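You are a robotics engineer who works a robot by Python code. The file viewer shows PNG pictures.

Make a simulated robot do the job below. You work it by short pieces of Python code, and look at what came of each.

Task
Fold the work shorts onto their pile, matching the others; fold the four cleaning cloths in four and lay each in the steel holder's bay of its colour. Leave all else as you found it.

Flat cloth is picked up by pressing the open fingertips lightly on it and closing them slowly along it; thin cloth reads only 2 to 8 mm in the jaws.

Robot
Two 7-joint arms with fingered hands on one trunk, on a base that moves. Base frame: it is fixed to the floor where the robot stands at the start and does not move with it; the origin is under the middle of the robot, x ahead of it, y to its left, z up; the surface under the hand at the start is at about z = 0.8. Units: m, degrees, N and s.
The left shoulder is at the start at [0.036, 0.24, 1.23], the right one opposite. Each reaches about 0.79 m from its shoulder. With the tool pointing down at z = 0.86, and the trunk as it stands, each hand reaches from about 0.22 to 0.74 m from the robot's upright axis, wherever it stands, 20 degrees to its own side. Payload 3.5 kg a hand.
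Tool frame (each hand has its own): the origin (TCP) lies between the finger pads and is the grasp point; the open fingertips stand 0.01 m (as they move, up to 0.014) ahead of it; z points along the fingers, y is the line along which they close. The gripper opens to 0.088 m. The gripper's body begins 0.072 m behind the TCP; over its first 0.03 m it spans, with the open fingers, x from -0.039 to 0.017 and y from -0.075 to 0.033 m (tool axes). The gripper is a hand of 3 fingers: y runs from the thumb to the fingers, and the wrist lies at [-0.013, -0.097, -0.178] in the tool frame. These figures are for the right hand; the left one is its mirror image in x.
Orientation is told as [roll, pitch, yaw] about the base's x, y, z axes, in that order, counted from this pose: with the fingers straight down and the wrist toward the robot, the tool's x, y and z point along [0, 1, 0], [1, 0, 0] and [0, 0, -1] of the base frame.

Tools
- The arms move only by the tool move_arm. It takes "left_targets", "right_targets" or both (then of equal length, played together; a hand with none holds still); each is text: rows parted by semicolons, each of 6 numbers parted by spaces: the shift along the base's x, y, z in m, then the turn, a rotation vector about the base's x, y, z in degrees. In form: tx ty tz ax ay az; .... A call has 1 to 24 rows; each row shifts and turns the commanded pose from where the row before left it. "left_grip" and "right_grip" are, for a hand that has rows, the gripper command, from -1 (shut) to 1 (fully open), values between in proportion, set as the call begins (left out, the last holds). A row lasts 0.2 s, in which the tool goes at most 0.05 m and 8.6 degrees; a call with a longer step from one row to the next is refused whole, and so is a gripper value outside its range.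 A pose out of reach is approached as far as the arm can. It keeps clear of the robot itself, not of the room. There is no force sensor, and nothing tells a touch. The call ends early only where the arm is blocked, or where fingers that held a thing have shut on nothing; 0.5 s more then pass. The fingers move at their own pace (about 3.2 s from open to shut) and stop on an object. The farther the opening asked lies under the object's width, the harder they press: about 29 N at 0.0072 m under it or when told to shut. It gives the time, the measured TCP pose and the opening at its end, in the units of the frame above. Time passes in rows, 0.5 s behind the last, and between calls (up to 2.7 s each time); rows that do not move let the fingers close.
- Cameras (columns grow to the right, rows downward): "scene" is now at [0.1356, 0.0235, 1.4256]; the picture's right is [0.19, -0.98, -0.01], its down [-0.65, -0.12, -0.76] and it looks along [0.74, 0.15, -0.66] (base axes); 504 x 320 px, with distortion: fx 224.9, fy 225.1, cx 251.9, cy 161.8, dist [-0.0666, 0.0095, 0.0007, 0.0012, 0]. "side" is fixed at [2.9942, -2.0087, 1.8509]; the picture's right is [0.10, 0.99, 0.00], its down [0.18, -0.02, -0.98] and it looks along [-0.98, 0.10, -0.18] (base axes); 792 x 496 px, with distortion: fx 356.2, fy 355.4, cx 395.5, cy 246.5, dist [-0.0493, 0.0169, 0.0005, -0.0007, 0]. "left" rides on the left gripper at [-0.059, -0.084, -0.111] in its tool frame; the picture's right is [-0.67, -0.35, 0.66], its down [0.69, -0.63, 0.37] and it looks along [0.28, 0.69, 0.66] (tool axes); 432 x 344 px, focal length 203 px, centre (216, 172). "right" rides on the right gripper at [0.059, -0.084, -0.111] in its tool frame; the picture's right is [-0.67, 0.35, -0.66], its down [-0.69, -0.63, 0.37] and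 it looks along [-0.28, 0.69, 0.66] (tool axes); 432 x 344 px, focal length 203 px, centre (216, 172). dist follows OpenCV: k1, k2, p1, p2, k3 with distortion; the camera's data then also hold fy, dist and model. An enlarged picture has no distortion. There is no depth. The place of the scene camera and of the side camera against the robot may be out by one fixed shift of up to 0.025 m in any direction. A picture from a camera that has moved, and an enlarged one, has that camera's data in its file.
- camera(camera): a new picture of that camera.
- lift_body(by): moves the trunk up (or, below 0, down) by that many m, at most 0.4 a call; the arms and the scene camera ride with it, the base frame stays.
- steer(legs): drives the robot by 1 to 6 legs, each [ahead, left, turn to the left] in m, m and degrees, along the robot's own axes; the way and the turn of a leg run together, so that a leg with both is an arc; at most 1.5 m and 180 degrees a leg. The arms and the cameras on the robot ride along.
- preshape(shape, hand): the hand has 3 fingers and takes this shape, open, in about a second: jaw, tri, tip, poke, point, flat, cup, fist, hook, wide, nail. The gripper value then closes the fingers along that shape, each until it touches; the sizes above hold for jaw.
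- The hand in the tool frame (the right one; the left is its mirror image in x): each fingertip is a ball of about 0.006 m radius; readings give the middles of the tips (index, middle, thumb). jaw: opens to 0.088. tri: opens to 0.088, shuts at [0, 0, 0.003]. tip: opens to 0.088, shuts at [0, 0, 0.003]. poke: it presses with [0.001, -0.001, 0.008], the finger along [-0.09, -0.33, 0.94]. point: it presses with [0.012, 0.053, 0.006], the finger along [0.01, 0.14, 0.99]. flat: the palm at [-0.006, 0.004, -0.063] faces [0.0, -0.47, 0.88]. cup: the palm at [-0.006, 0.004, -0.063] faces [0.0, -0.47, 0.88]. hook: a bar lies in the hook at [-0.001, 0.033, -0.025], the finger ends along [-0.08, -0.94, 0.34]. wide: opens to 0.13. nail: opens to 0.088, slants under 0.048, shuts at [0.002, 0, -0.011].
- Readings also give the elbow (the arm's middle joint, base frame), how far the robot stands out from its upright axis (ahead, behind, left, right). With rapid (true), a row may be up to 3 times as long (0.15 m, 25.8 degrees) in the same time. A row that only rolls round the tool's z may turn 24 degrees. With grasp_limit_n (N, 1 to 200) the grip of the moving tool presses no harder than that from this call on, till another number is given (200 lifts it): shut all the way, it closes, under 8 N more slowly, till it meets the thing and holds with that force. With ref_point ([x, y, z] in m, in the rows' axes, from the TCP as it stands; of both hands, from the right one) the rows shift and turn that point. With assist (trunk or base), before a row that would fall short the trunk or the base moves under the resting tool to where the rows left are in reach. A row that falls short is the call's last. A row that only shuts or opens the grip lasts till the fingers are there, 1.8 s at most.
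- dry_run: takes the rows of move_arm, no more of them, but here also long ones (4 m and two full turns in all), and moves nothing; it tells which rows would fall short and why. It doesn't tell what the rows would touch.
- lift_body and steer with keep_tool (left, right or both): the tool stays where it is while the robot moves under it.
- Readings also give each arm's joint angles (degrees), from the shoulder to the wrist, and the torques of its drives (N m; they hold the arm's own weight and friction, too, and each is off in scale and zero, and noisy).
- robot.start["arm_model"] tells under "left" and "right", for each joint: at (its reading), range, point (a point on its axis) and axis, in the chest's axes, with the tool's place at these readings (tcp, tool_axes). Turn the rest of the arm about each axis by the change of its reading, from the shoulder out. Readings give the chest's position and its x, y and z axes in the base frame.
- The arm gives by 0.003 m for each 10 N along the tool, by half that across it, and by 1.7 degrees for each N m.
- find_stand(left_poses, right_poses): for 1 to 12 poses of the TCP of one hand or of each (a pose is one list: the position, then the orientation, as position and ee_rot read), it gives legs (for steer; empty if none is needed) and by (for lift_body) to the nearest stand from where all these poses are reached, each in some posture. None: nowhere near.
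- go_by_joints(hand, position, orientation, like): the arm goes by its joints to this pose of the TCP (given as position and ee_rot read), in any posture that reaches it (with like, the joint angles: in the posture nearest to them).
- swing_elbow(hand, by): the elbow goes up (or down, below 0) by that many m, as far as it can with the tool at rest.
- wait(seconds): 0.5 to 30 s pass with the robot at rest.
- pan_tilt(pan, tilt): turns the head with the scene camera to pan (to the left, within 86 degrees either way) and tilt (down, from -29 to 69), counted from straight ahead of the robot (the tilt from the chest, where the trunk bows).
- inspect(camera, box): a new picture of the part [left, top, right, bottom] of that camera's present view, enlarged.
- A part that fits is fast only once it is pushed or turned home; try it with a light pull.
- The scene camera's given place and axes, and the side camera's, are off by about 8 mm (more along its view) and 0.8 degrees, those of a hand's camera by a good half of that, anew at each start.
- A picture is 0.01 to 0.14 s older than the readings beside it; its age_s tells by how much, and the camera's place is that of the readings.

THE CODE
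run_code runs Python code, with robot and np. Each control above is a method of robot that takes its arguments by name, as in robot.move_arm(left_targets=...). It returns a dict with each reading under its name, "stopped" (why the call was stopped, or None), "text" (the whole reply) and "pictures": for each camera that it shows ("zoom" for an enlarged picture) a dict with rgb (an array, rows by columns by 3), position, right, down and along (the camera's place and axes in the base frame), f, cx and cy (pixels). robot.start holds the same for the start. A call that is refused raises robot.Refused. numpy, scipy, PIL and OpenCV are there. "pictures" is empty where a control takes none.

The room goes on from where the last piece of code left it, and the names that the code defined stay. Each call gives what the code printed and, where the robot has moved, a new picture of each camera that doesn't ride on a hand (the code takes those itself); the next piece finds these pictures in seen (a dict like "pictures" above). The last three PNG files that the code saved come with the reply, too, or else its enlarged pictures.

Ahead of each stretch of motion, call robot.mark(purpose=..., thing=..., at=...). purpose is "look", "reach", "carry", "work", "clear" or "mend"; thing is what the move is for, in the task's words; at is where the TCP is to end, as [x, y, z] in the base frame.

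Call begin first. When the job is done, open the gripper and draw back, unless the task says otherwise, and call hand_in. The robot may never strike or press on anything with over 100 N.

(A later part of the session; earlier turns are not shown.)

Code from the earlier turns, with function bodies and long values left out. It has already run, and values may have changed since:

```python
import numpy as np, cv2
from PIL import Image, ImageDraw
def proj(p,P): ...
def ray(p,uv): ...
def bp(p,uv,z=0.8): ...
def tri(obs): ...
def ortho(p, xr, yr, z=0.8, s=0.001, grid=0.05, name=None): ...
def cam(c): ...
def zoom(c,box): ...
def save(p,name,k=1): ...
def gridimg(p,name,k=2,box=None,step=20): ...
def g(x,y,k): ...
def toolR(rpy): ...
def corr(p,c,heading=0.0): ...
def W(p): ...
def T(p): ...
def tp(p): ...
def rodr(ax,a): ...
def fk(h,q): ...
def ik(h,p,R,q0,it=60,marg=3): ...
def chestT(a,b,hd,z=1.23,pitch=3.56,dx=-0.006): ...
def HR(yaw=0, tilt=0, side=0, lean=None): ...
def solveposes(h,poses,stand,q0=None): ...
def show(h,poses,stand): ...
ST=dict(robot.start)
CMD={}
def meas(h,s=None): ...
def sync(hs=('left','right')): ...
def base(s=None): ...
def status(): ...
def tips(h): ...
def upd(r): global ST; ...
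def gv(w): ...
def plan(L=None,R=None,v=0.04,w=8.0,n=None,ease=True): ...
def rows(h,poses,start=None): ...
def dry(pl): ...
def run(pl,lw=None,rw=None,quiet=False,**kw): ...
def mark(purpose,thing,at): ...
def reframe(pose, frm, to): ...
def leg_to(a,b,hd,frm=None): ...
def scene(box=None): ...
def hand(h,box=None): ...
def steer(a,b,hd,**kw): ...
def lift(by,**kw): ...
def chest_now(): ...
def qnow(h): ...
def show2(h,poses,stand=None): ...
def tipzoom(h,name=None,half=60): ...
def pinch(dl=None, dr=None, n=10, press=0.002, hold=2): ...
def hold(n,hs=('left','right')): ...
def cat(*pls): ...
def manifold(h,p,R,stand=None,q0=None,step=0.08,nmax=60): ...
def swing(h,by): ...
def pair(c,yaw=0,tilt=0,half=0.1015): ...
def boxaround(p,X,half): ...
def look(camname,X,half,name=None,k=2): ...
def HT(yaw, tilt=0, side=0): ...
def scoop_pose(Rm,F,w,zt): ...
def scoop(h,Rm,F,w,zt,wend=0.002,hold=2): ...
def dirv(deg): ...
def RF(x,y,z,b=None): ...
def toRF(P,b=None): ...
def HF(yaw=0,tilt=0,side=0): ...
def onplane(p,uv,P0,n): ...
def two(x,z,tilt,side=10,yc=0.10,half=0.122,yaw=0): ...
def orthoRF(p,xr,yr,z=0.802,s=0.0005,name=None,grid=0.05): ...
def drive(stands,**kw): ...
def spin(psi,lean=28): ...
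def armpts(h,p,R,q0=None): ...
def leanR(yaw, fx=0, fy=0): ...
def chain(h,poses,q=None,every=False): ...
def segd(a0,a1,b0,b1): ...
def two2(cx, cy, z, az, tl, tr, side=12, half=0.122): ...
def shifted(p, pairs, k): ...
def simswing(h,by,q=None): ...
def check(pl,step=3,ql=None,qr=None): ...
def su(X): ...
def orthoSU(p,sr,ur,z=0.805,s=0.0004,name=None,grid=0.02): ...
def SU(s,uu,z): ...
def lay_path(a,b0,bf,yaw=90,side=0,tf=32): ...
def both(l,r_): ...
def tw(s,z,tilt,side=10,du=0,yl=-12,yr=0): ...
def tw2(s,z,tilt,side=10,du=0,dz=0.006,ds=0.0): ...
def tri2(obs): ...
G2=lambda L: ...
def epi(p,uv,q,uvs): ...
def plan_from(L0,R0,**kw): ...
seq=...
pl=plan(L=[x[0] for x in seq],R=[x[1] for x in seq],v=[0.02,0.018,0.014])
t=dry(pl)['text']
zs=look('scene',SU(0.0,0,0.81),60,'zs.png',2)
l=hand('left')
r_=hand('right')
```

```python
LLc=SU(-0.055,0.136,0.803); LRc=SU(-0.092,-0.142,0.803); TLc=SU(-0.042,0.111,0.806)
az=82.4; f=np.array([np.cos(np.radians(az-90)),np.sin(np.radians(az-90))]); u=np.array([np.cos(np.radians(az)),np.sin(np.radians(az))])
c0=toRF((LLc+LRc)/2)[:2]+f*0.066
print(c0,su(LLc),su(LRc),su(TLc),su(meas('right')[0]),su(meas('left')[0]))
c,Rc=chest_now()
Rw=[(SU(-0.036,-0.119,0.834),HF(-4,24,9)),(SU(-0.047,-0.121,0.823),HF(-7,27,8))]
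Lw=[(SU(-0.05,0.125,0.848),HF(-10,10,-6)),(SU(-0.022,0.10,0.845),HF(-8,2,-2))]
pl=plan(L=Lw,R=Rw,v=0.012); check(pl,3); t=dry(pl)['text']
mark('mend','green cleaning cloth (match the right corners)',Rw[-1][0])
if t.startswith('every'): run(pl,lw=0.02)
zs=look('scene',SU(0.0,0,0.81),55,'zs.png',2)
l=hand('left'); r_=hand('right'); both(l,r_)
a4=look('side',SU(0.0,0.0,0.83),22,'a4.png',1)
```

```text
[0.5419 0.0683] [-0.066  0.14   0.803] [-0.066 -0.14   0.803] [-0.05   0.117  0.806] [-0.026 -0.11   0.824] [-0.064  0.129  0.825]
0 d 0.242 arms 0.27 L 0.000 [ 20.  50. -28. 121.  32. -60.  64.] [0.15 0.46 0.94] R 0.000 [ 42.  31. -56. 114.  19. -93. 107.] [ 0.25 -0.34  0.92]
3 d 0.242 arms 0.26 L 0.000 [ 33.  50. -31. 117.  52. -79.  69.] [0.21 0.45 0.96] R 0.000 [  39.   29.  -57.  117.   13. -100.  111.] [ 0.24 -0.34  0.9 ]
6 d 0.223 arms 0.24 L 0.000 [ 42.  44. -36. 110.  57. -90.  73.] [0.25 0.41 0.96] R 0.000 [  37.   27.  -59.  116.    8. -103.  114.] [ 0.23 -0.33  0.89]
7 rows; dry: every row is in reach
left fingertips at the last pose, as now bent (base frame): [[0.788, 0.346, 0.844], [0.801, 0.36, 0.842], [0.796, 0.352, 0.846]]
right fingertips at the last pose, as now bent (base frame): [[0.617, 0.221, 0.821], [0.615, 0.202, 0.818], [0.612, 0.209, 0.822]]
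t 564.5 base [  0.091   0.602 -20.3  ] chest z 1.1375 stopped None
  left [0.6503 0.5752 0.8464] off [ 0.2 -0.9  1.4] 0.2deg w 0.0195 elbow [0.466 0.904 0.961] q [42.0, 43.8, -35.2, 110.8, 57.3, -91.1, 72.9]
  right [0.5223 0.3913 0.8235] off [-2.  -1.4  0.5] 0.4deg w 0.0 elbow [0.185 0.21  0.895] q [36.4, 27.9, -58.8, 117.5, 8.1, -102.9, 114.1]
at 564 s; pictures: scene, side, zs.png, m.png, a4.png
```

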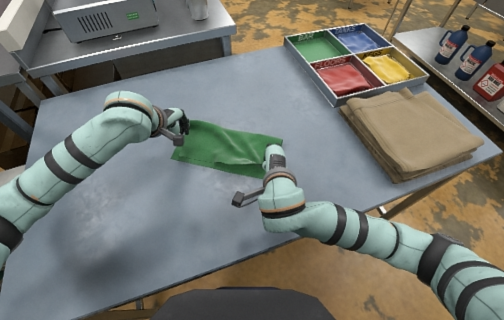

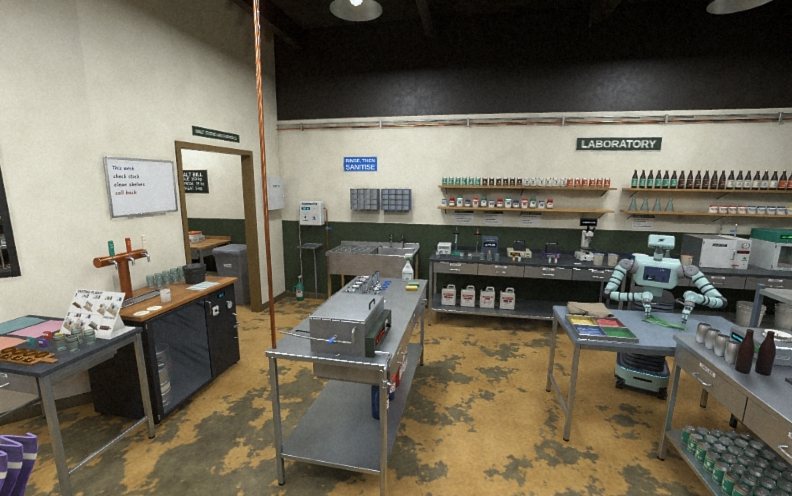

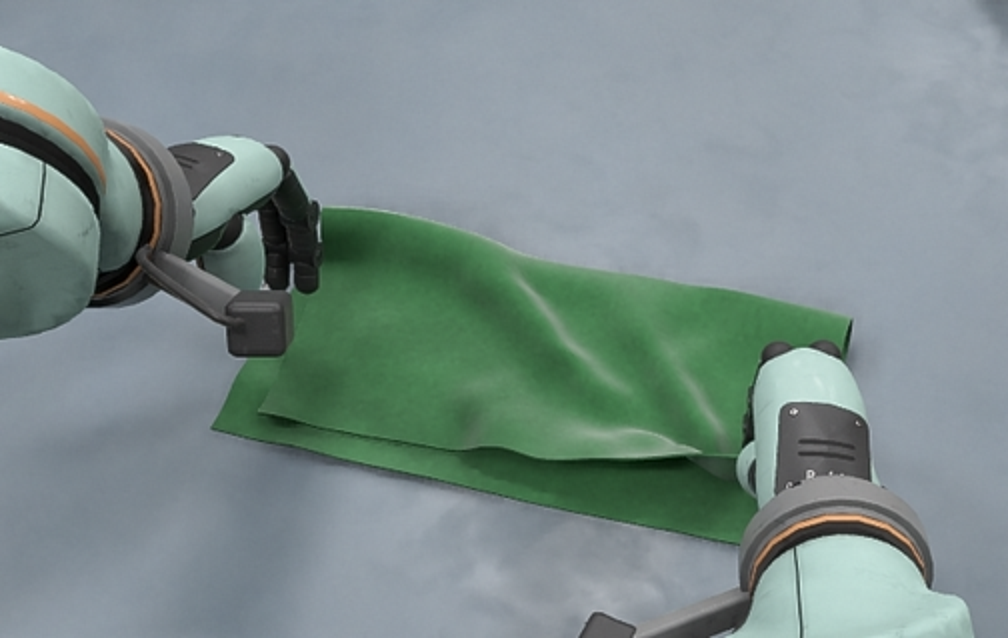

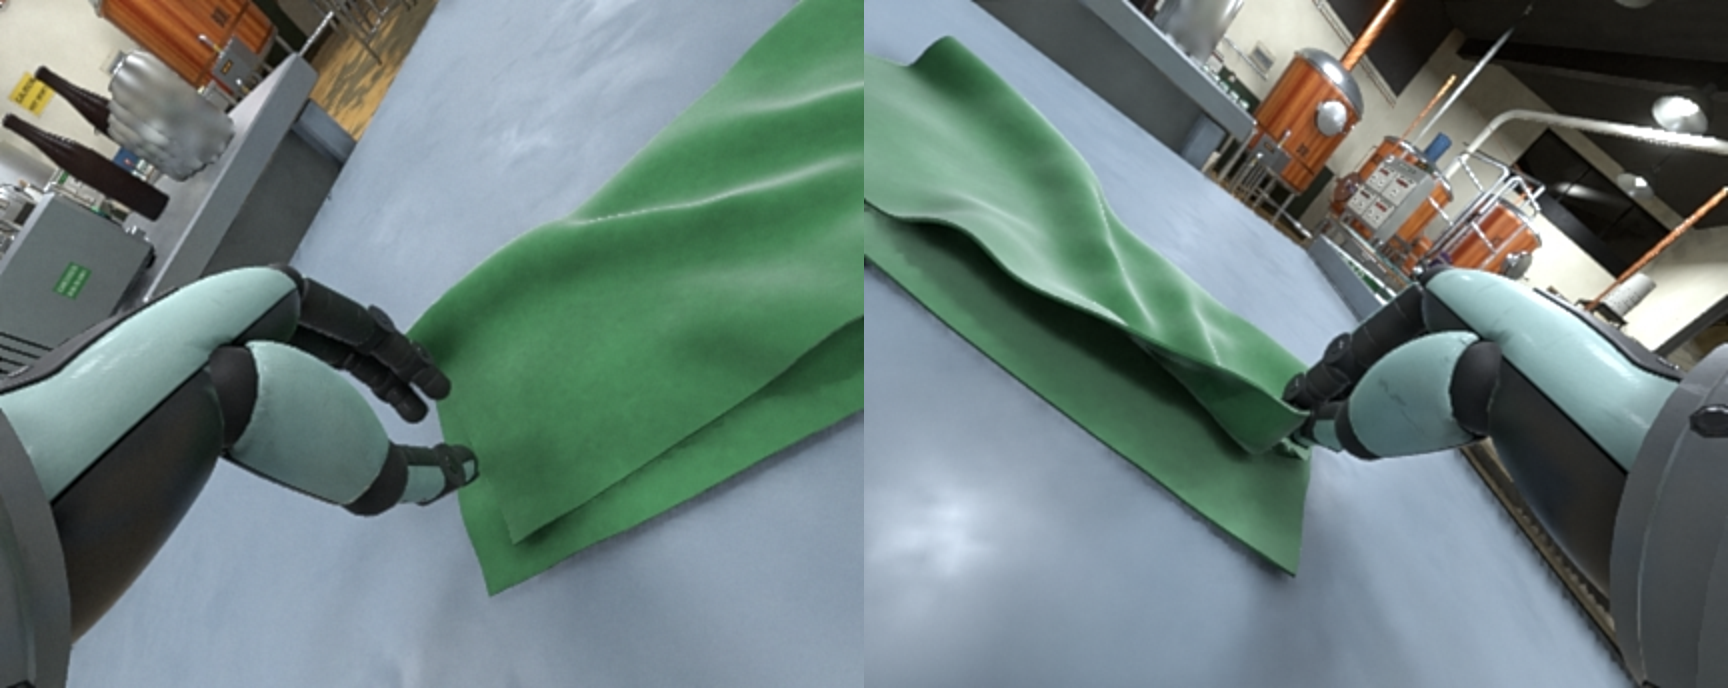

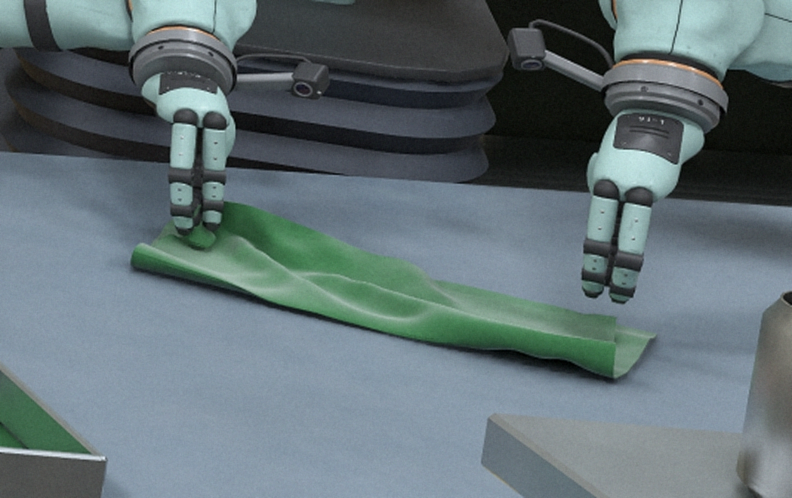

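```python
p0,R0=CMD['right']
tg=p0+[0,0,0.004]
mark('clear','green cleaning cloth',tg)
run({'right':[(p0+[0,0,0.001*min(i,4)],R0) for i in range(1,7)]},rw=0.03)
zr=look('right',meas('right')[0]+[0,0,-0.005],80,'zr.png',2)
b2=look('side',meas('right')[0]+[0,0,-0.005],8,'b2.png',2)
zs=look('scene',SU(-0.02,-0.02,0.81),50,'zs.png',2)
print(ST['right_fingertips'])
```

```text
t 565.8 base [  0.091   0.602 -20.4  ] chest z 1.1375 stopped None
  left [0.6504 0.5755 0.8457] off [ 0.3 -0.6  0.7] 0.1deg w 0.0206 elbow [0.466 0.904 0.96 ] q [42.0, 43.8, -35.2, 110.7, 57.3, -91.0, 72.8]
  right [0.5222 0.3913 0.8271] off [-2.1 -1.4  0.1] 0.4deg w 0.0288 elbow [0.186 0.211 0.895] q [36.4, 27.8, -58.3, 118.0, 8.5, -103.4, 113.7]
[[0.0044, 0.0209, 0.0039], [-0.0092, 0.0218, 0.0038], [-0.0002, -0.022, 0.0025]]
at 566 s; pictures: scene, side, zr.png, b2.png, zs.png
```

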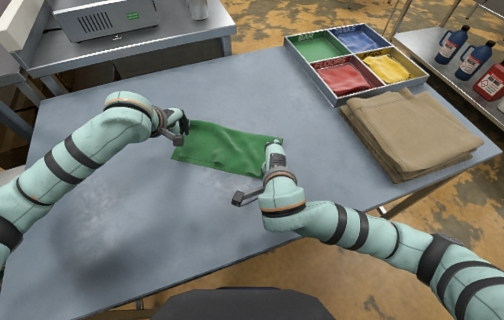

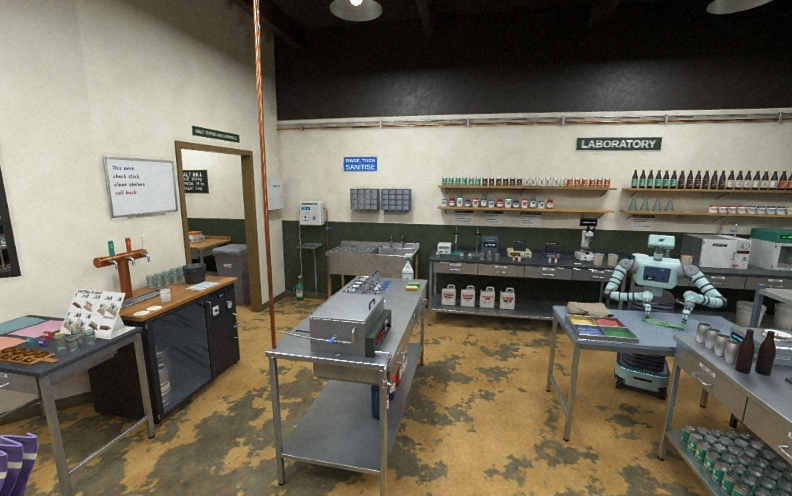

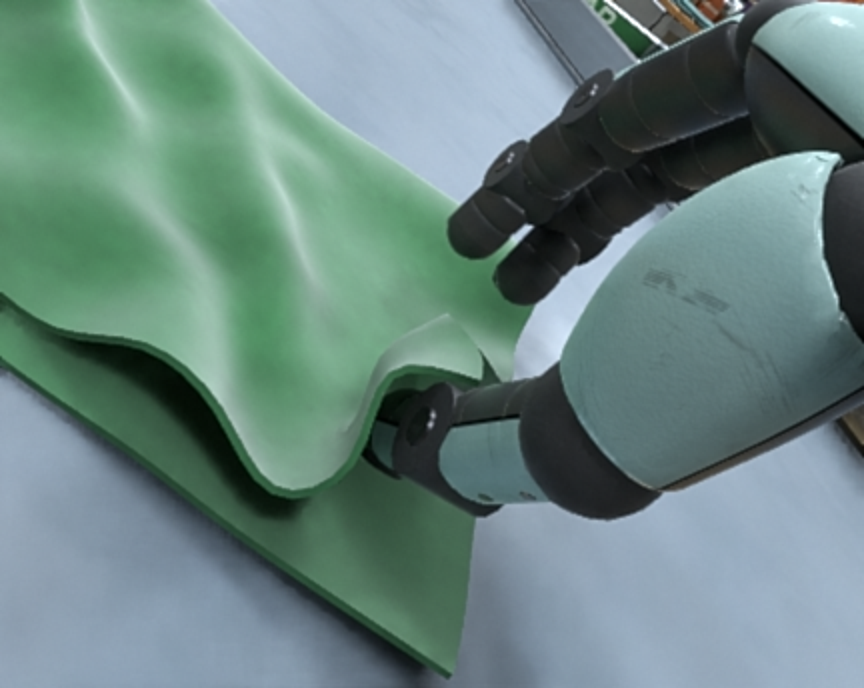

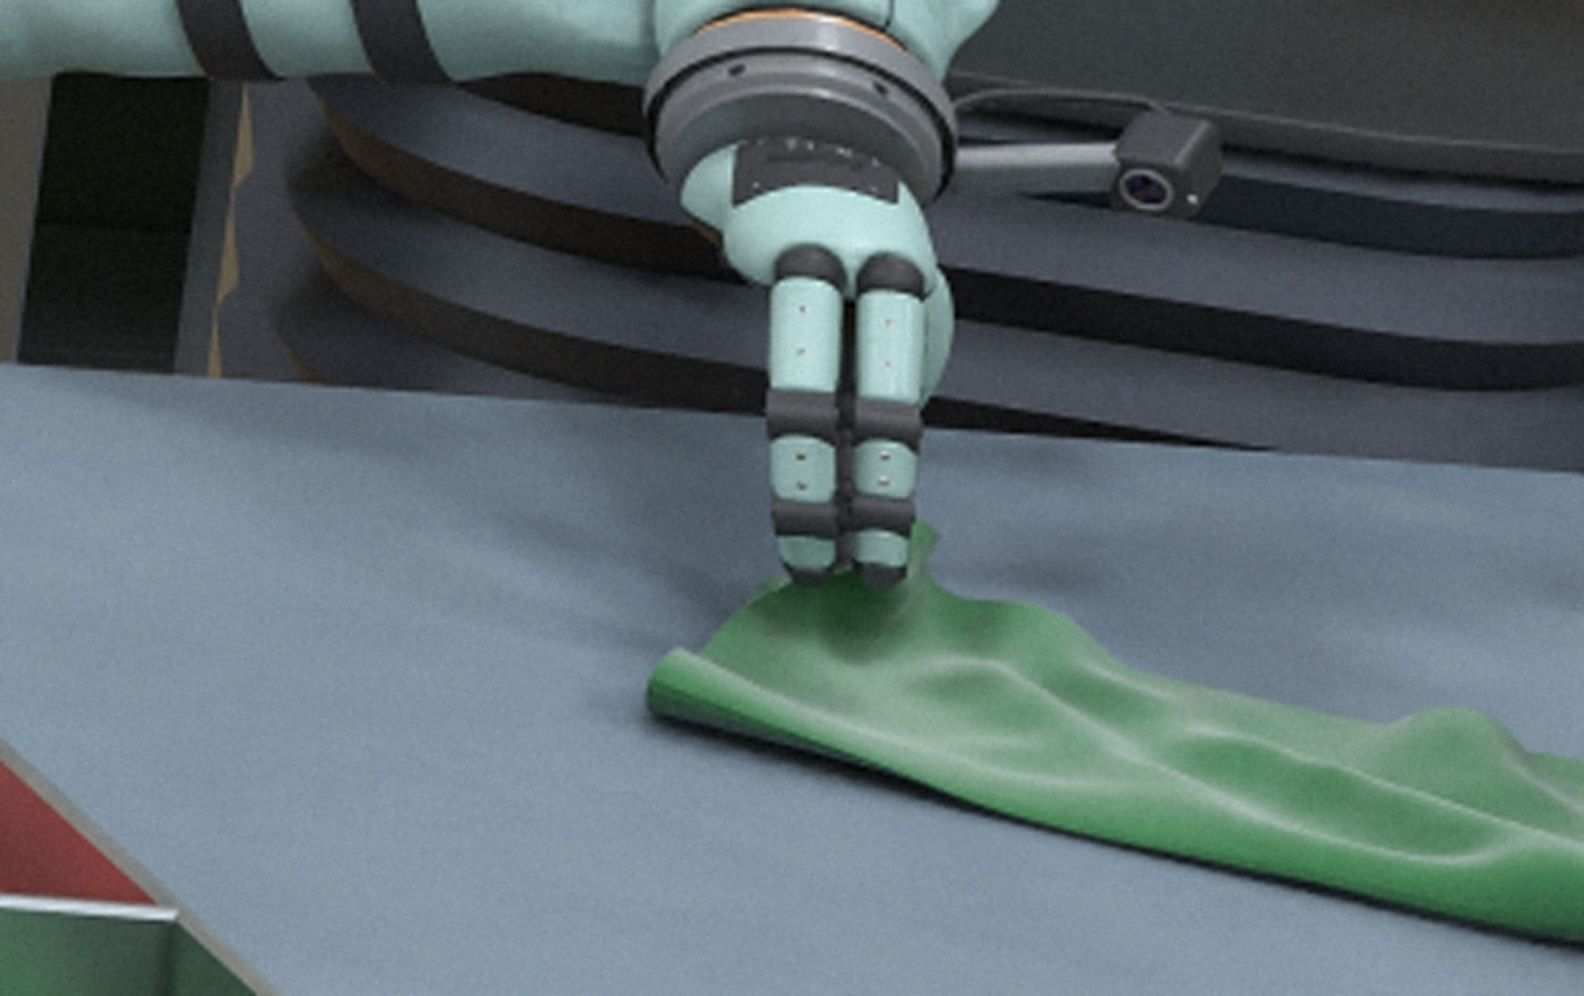

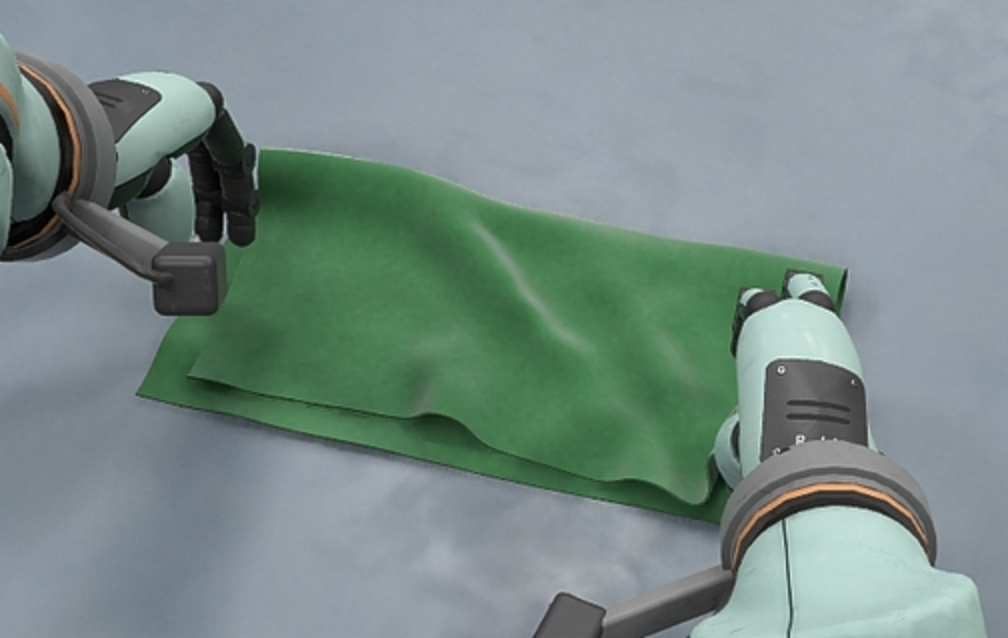

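```python
c,Rc=chest_now()
Rw=[(SU(-0.067,-0.128,0.827),HF(-7,25,8)),(SU(-0.088,-0.134,0.832),HF(-7,20,7)),(SU(-0.085,-0.128,0.858),HF(-8,10,5))]
pl=plan(R=Rw,v=[0.01,0.012,0.015]); check(pl,3); t=dry(pl)['text']
mark('clear','green cleaning cloth',Rw[-1][0])
if t.startswith('every'): run(pl)
zs=look('scene',SU(-0.02,-0.02,0.81),50,'zs.png',2)
l=hand('left'); r_=hand('right'); both(l,r_)
a4=look('side',SU(0.0,0.0,0.83),22,'a4.png',1)
```

```text
0 d 0.225 arms 0.24 L 0.000 [ 42.  44. -35. 110.  57. -90.  72.] [0.25 0.41 0.96] R 0.000 [  36.   27.  -58.  118.    9. -104.  114.] [ 0.23 -0.33  0.89]
3 d 0.242 arms 0.26 L 0.000 [ 42.  44. -35. 110.  57. -90.  72.] [0.25 0.41 0.96] R 0.000 [  32.   26.  -56.  124.   14. -111.  112.] [ 0.21 -0.33  0.88]
6 d 0.237 arms 0.25 L 0.000 [ 42.  44. -35. 110.  57. -90.  72.] [0.25 0.41 0.96] R 0.000 [  32.   16.  -43.  124.   34. -128.  105.] [ 0.21 -0.28  0.87]
7 rows; dry: every row is in reach
right fingertips at the last pose, as now bent (base frame): [[0.603, 0.226, 0.858], [0.593, 0.216, 0.857], [0.57, 0.253, 0.851]]
t 567.7 base [  0.091   0.602 -20.4  ] chest z 1.1373 stopped None
  left [0.6504 0.5751 0.846 ] off [ 0.3 -1.   1. ] 0.1deg w 0.0206 elbow [0.466 0.904 0.96 ] q [42.1, 43.8, -35.3, 110.7, 57.3, -91.1, 73.0]
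  right [0.4853 0.4027 0.858 ] off [-2.2 -1.7  0. ] 0.2deg w 0.0283 elbow [0.184 0.264 0.869] q [31.7, 16.2, -42.6, 125.7, 33.9, -128.1, 104.7]
at 568 s; pictures: scene, side, zs.png, m.png, a4.png
```

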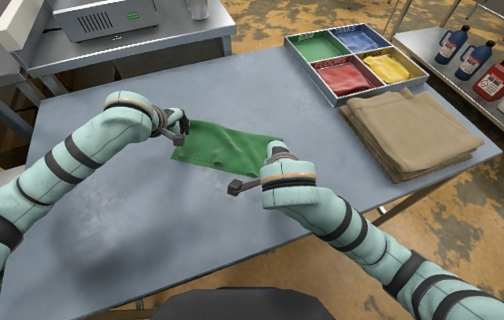

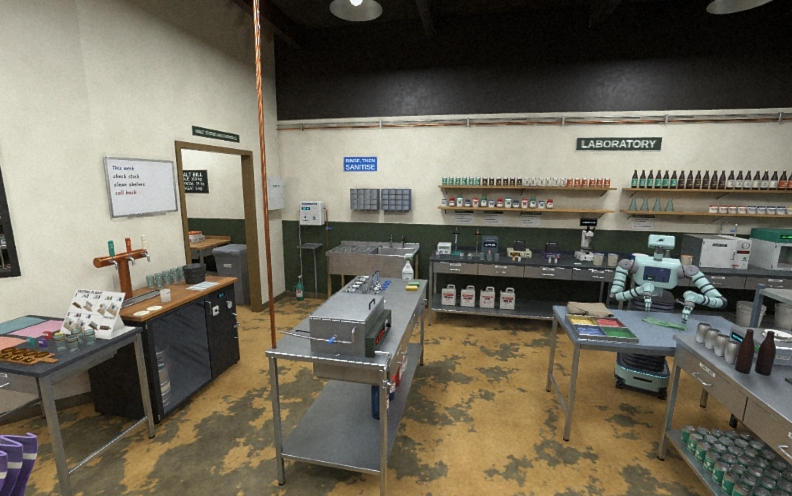

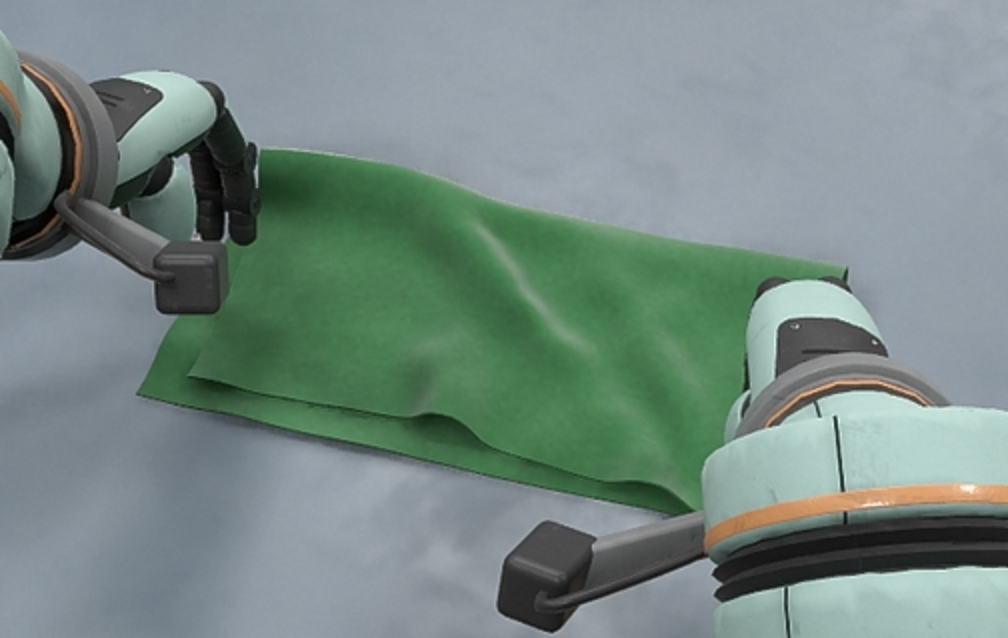

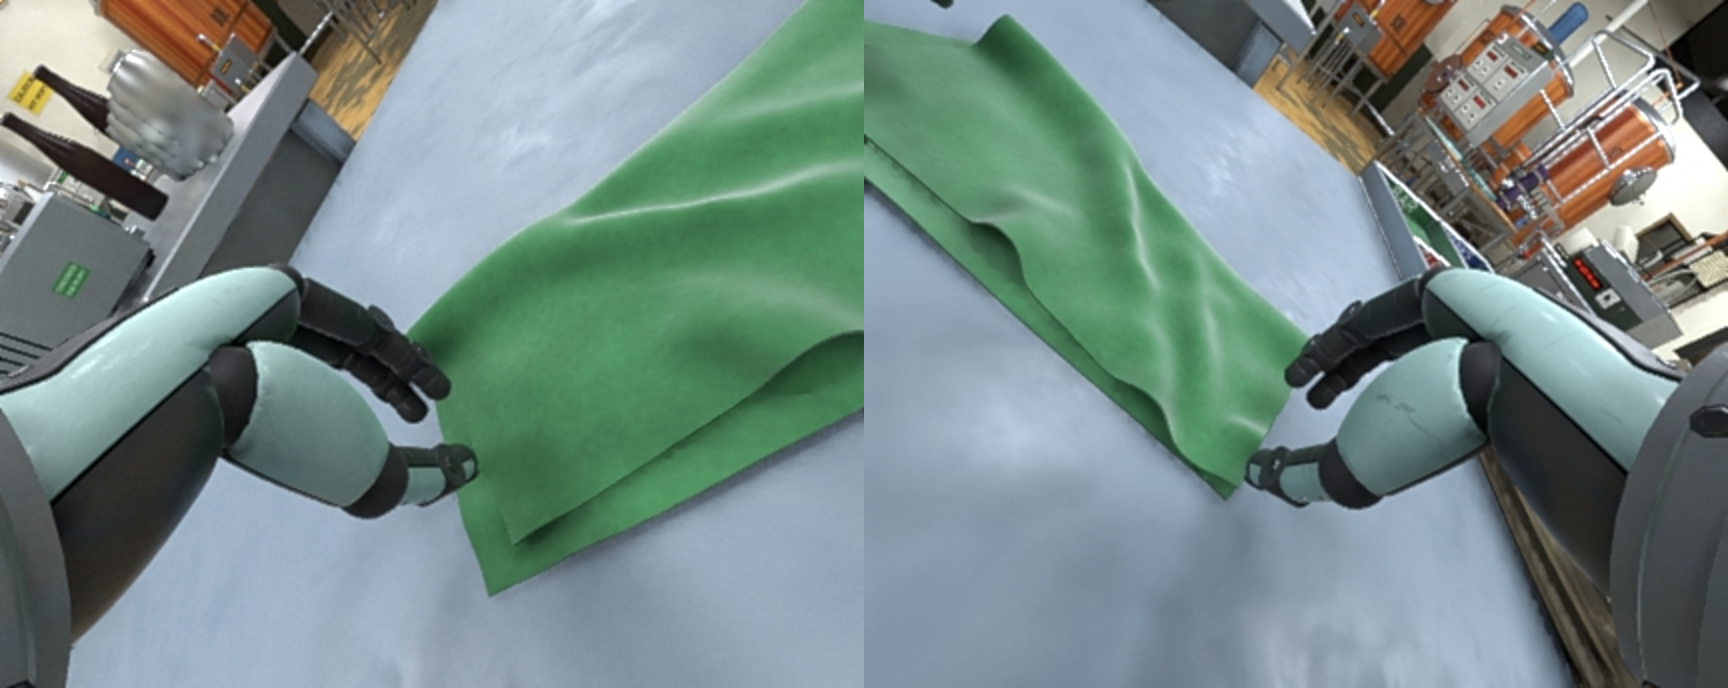

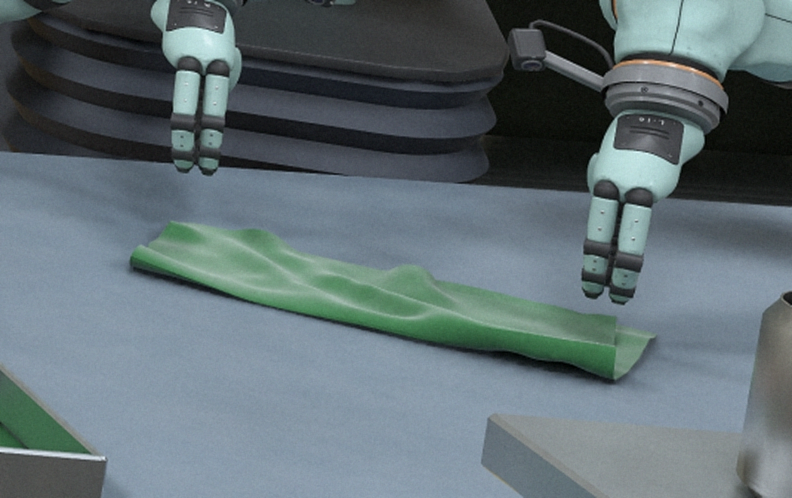

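```python
LLc=bp(l,g(490,597,2),0.803); TLc=bp(l,g(513,545,2),0.807); LRc=bp(r_,g(1227-864,500,2),0.803); TRc=bp(r_,g(1236-864,488,2),0.808)
d=toRF(LLc)-toRF(LRc); az=np.degrees(np.arctan2(d[1],d[0])); print(az,np.linalg.norm(d))
f=np.array([np.cos(np.radians(az-90)),np.sin(np.radians(az-90))]); u=np.array([np.cos(np.radians(az)),np.sin(np.radians(az))])
c0=toRF((LLc+LRc)/2)[:2]+f*0.066
print(c0,su(LLc),su(TLc),su(LRc),su(TRc))
A=orthoSU(zs,(-0.1,0.1),(-0.17,0.17),z=0.807,s=0.0004)
B=orthoSU(l,(-0.1,0.1),(-0.17,0.17),z=0.806,s=0.0004); C=orthoSU(r_,(-0.1,0.1),(-0.17,0.17),z=0.806,s=0.0004)
I=Image.new('RGB',(A.width,A.height*3)); I.paste(A,(0,0)); I.paste(B,(0,A.height)); I.paste(C,(0,2*A.height)); I.save('o2.png')
```

```text
77.17841638799864 0.2788199219926719
[0.5281 0.0591] [-0.066  0.139  0.803] [-0.056  0.12   0.807] [-0.066 -0.139  0.803] [-0.062 -0.139  0.808]
at 568 s; pictures: o2.png
```

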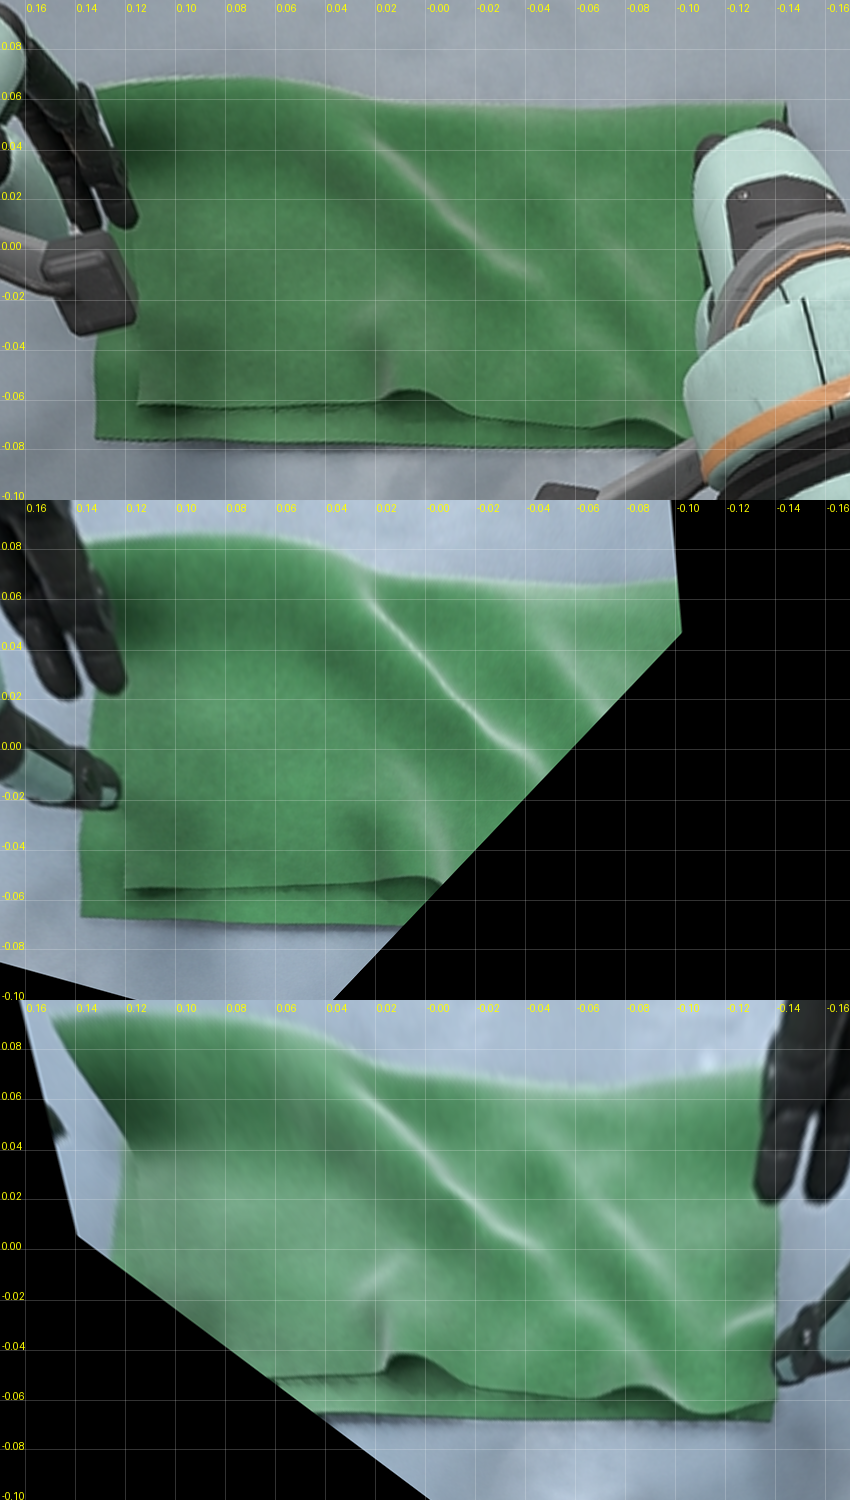

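```python
c,Rc=chest_now()
yw=az-90
Rw=[(SU(-0.03,-0.122,0.845),HF(yw,3,2)),(SU(-0.012,-0.121,0.825),HF(yw,0,0)),(SU(-0.012,-0.121,0.8095),HF(yw,0,0))]
Lw=[(SU(-0.024,0.099,0.838),HF(yw,0,0)),(SU(-0.025,0.098,0.825),HF(yw,0,0)),(SU(-0.025,0.098,0.8112),HF(yw,0,0))]
pl=plan(L=Lw,R=Rw,v=[0.025,0.015,0.008])
for by in (0,0.13):
    print(by); ql,qr=check(pl,3,qr=simswing('right',by) if by else None)
    pl2=plan_from(Lw[-1],Rw[-1],R=[(SU(-0.012,-0.11,0.86),HF(5,0,0)),(SU(0,-0.02,0.87),HF(az-10,0,0)),(SU(0,0,0.8105),HF(az,0,0))]); check(pl2,5,ql,qr)
```

```text
0
0 d 0.230 arms 0.24 L 0.000 [ 42.  44. -36. 110.  58. -91.  71.] [0.25 0.41 0.96] R 0.000 [  33.   14.  -40.  121.   36. -129.  104.] [ 0.21 -0.27  0.87]
3 d 0.219 arms 0.22 L 0.000 [ 42.  43. -38. 109.  57. -89.  68.] [0.25 0.41 0.96] R 0.000 [  38.   12.  -36.  108.   41. -128.  102.] [ 0.24 -0.26  0.88]
6 d 0.219 arms 0.22 L 0.000 [ 41.  42. -39. 107.  55. -86.  67.] [0.24 0.41 0.95] R 0.000 [  38.   13.  -38.  106.   39. -124.  102.] [ 0.24 -0.26  0.88]
0 d 0.230 arms 0.23 L 0.000 [ 42.  44. -35. 110.  57. -90.  72.] [0.25 0.41 0.96] R 0.000 [  39.   14.  -37.  108.   42. -125.   99.] [ 0.24 -0.27  0.89]
5 d 0.192 arms 0.19 L 0.000 [ 42.  44. -35. 110.  57. -90.  72.] [0.25 0.41 0.96] R 0.000 [  48.   23.  -37.  107.   60. -103.   61.] [ 0.28 -0.3   0.93]
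10 d 0.132 arms 0.13 L 0.000 [ 42.  44. -35. 110.  57. -90.  72.] [0.25 0.41 0.96] R 0.000 [ 59.  19. -38.  86.  81. -88.  13.] [ 0.32 -0.27  0.97]
12 d 0.117 arms 0.12 L 0.000 [ 42.  44. -35. 110.  57. -90.  72.] [0.25 0.41 0.96] R 0.000 [ 58.  13. -39.  73.  82. -81.  -7.] [ 0.32 -0.24  0.95]
0.13
0 d 0.230 arms 0.24 L 0.000 [ 42.  44. -36. 110.  58. -91.  71.] [0.25 0.41 0.96] R 0.000 [  63.   37.  -70.  122.   61. -125.  143.] [ 0.33 -0.34  1.  ]
3 d 0.219 arms 0.22 L 0.000 [ 42.  43. -38. 109.  57. -89.  68.] [0.25 0.41 0.96] R 0.000 [  65.   35.  -68.  109.   66. -117.  133.] [ 0.33 -0.33  1.01]
6 d 0.219 arms 0.22 L 0.000 [ 41.  42. -39. 107.  55. -86.  67.] [0.24 0.41 0.95] R 0.000 [  64.   34.  -69.  107.   63. -114.  132.] [ 0.33 -0.33  1.  ]
0 d 0.230 arms 0.23 L 0.000 [ 42.  44. -35. 110.  57. -90.  72.] [0.25 0.41 0.96] R 0.000 [  65.   35.  -69.  109.   64. -112.  128.] [ 0.33 -0.33  1.01]
5 d 0.192 arms 0.19 L 0.000 [ 42.  44. -35. 110.  57. -90.  72.] [0.25 0.41 0.96] R 0.000 [ 70.  41. -66. 108.  65. -81.  77.] [ 0.34 -0.35  1.05]
10 d 0.132 arms 0.13 L 0.000 [ 42.  44. -35. 110.  57. -90.  72.] [0.25 0.41 0.96] R 0.000 [ 76.  33. -66.  87.  91. -62.  15.] [ 0.36 -0.3   1.06]
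12 d 0.117 arms 0.12 L 0.000 [ 42.  44. -35. 110.  57. -90.  72.] [0.25 0.41 0.96] R 0.000 [ 72.  25. -66.  73.  96. -59.  -7.] [ 0.35 -0.27  1.02]
at 568 s; pictures: none, as the robot has not moved
```

```python
mark('mend','green cleaning cloth (smooth the upper layer)',SU(-0.033,0.12,0.811))
run(pl)
print([su(x) for x in tips('left')],[su(x) for x in tips('right')])
l=hand('left'); r_=hand('right'); both(l,r_)
```

```text
t 569.7 base [  0.091   0.602 -20.3  ] chest z 1.1375 stopped None
  left [0.6385 0.5688 0.8121] off [-0.7 -0.6  0.9] 0.3deg w 0.0206 elbow [0.46  0.899 0.95 ] q [40.9, 42.1, -38.6, 108.0, 54.6, -86.9, 67.0]
  right [0.5284 0.3774 0.8116] off [-1.7 -1.8  2.1] 0.2deg w 0.0307 elbow [0.219 0.271 0.883] q [37.8, 13.6, -37.5, 106.8, 40.7, -125.8, 103.1]
[array([-0.008,  0.091,  0.809]), array([-0.009,  0.105,  0.81 ]), array([-0.041,  0.096,  0.81 ])] [array([ 0.009, -0.12 ,  0.808]), array([ 0.008, -0.134,  0.809]), array([-0.034, -0.125,  0.809])]
at 570 s; pictures: scene, side, m.png
```

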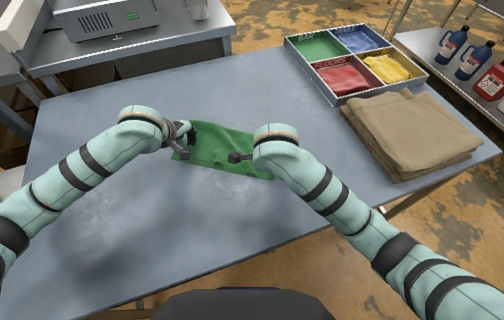

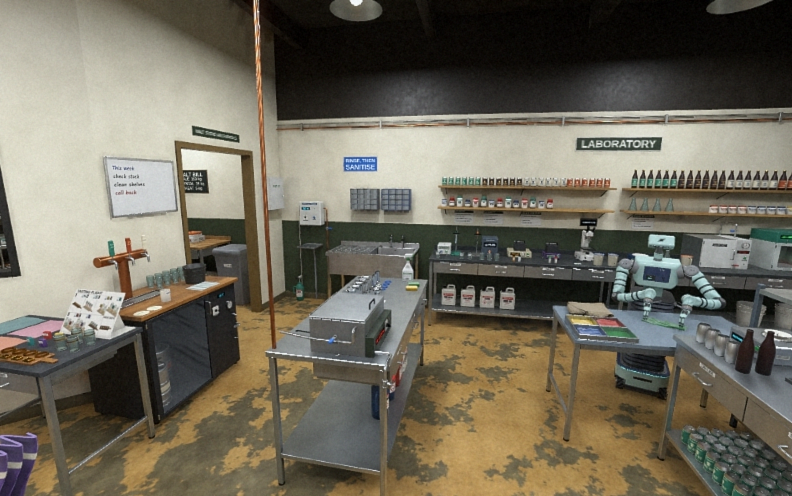

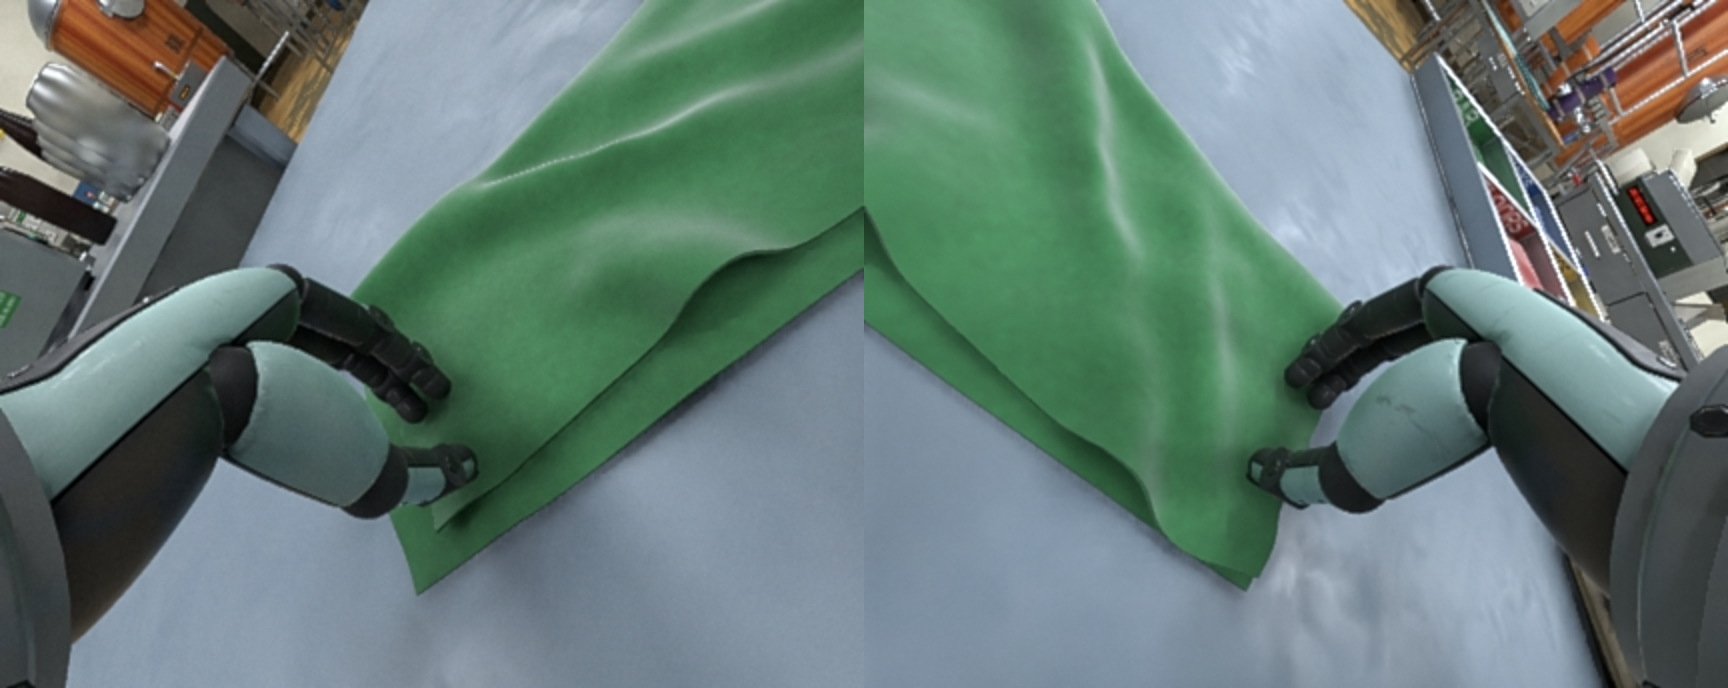

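```python
run(plan(L=[(SU(-0.034,0.119,0.8106),HF(yw,0,0))],v=0.005))
l=hand('left'); r_=hand('right'); both(l,r_)
zs=look('scene',SU(0,0,0.81),50,'zs.png',2)
```

```text
t 571.5 base [  0.091   0.602 -20.4  ] chest z 1.1374 stopped None
  left [0.6432 0.5919 0.8123] off [-0.  -1.   1.7] 0.3deg w 0.0212 elbow [0.455 0.919 0.956] q [38.7, 45.6, -36.9, 109.4, 55.8, -84.5, 64.7]
  right [0.5283 0.3772 0.8116] off [-1.8 -1.9  2.1] 0.2deg w 0.0294 elbow [0.219 0.271 0.883] q [37.8, 13.6, -37.5, 106.8, 40.7, -125.8, 103.1]
at 572 s; pictures: scene, side, m.png, zs.png
```

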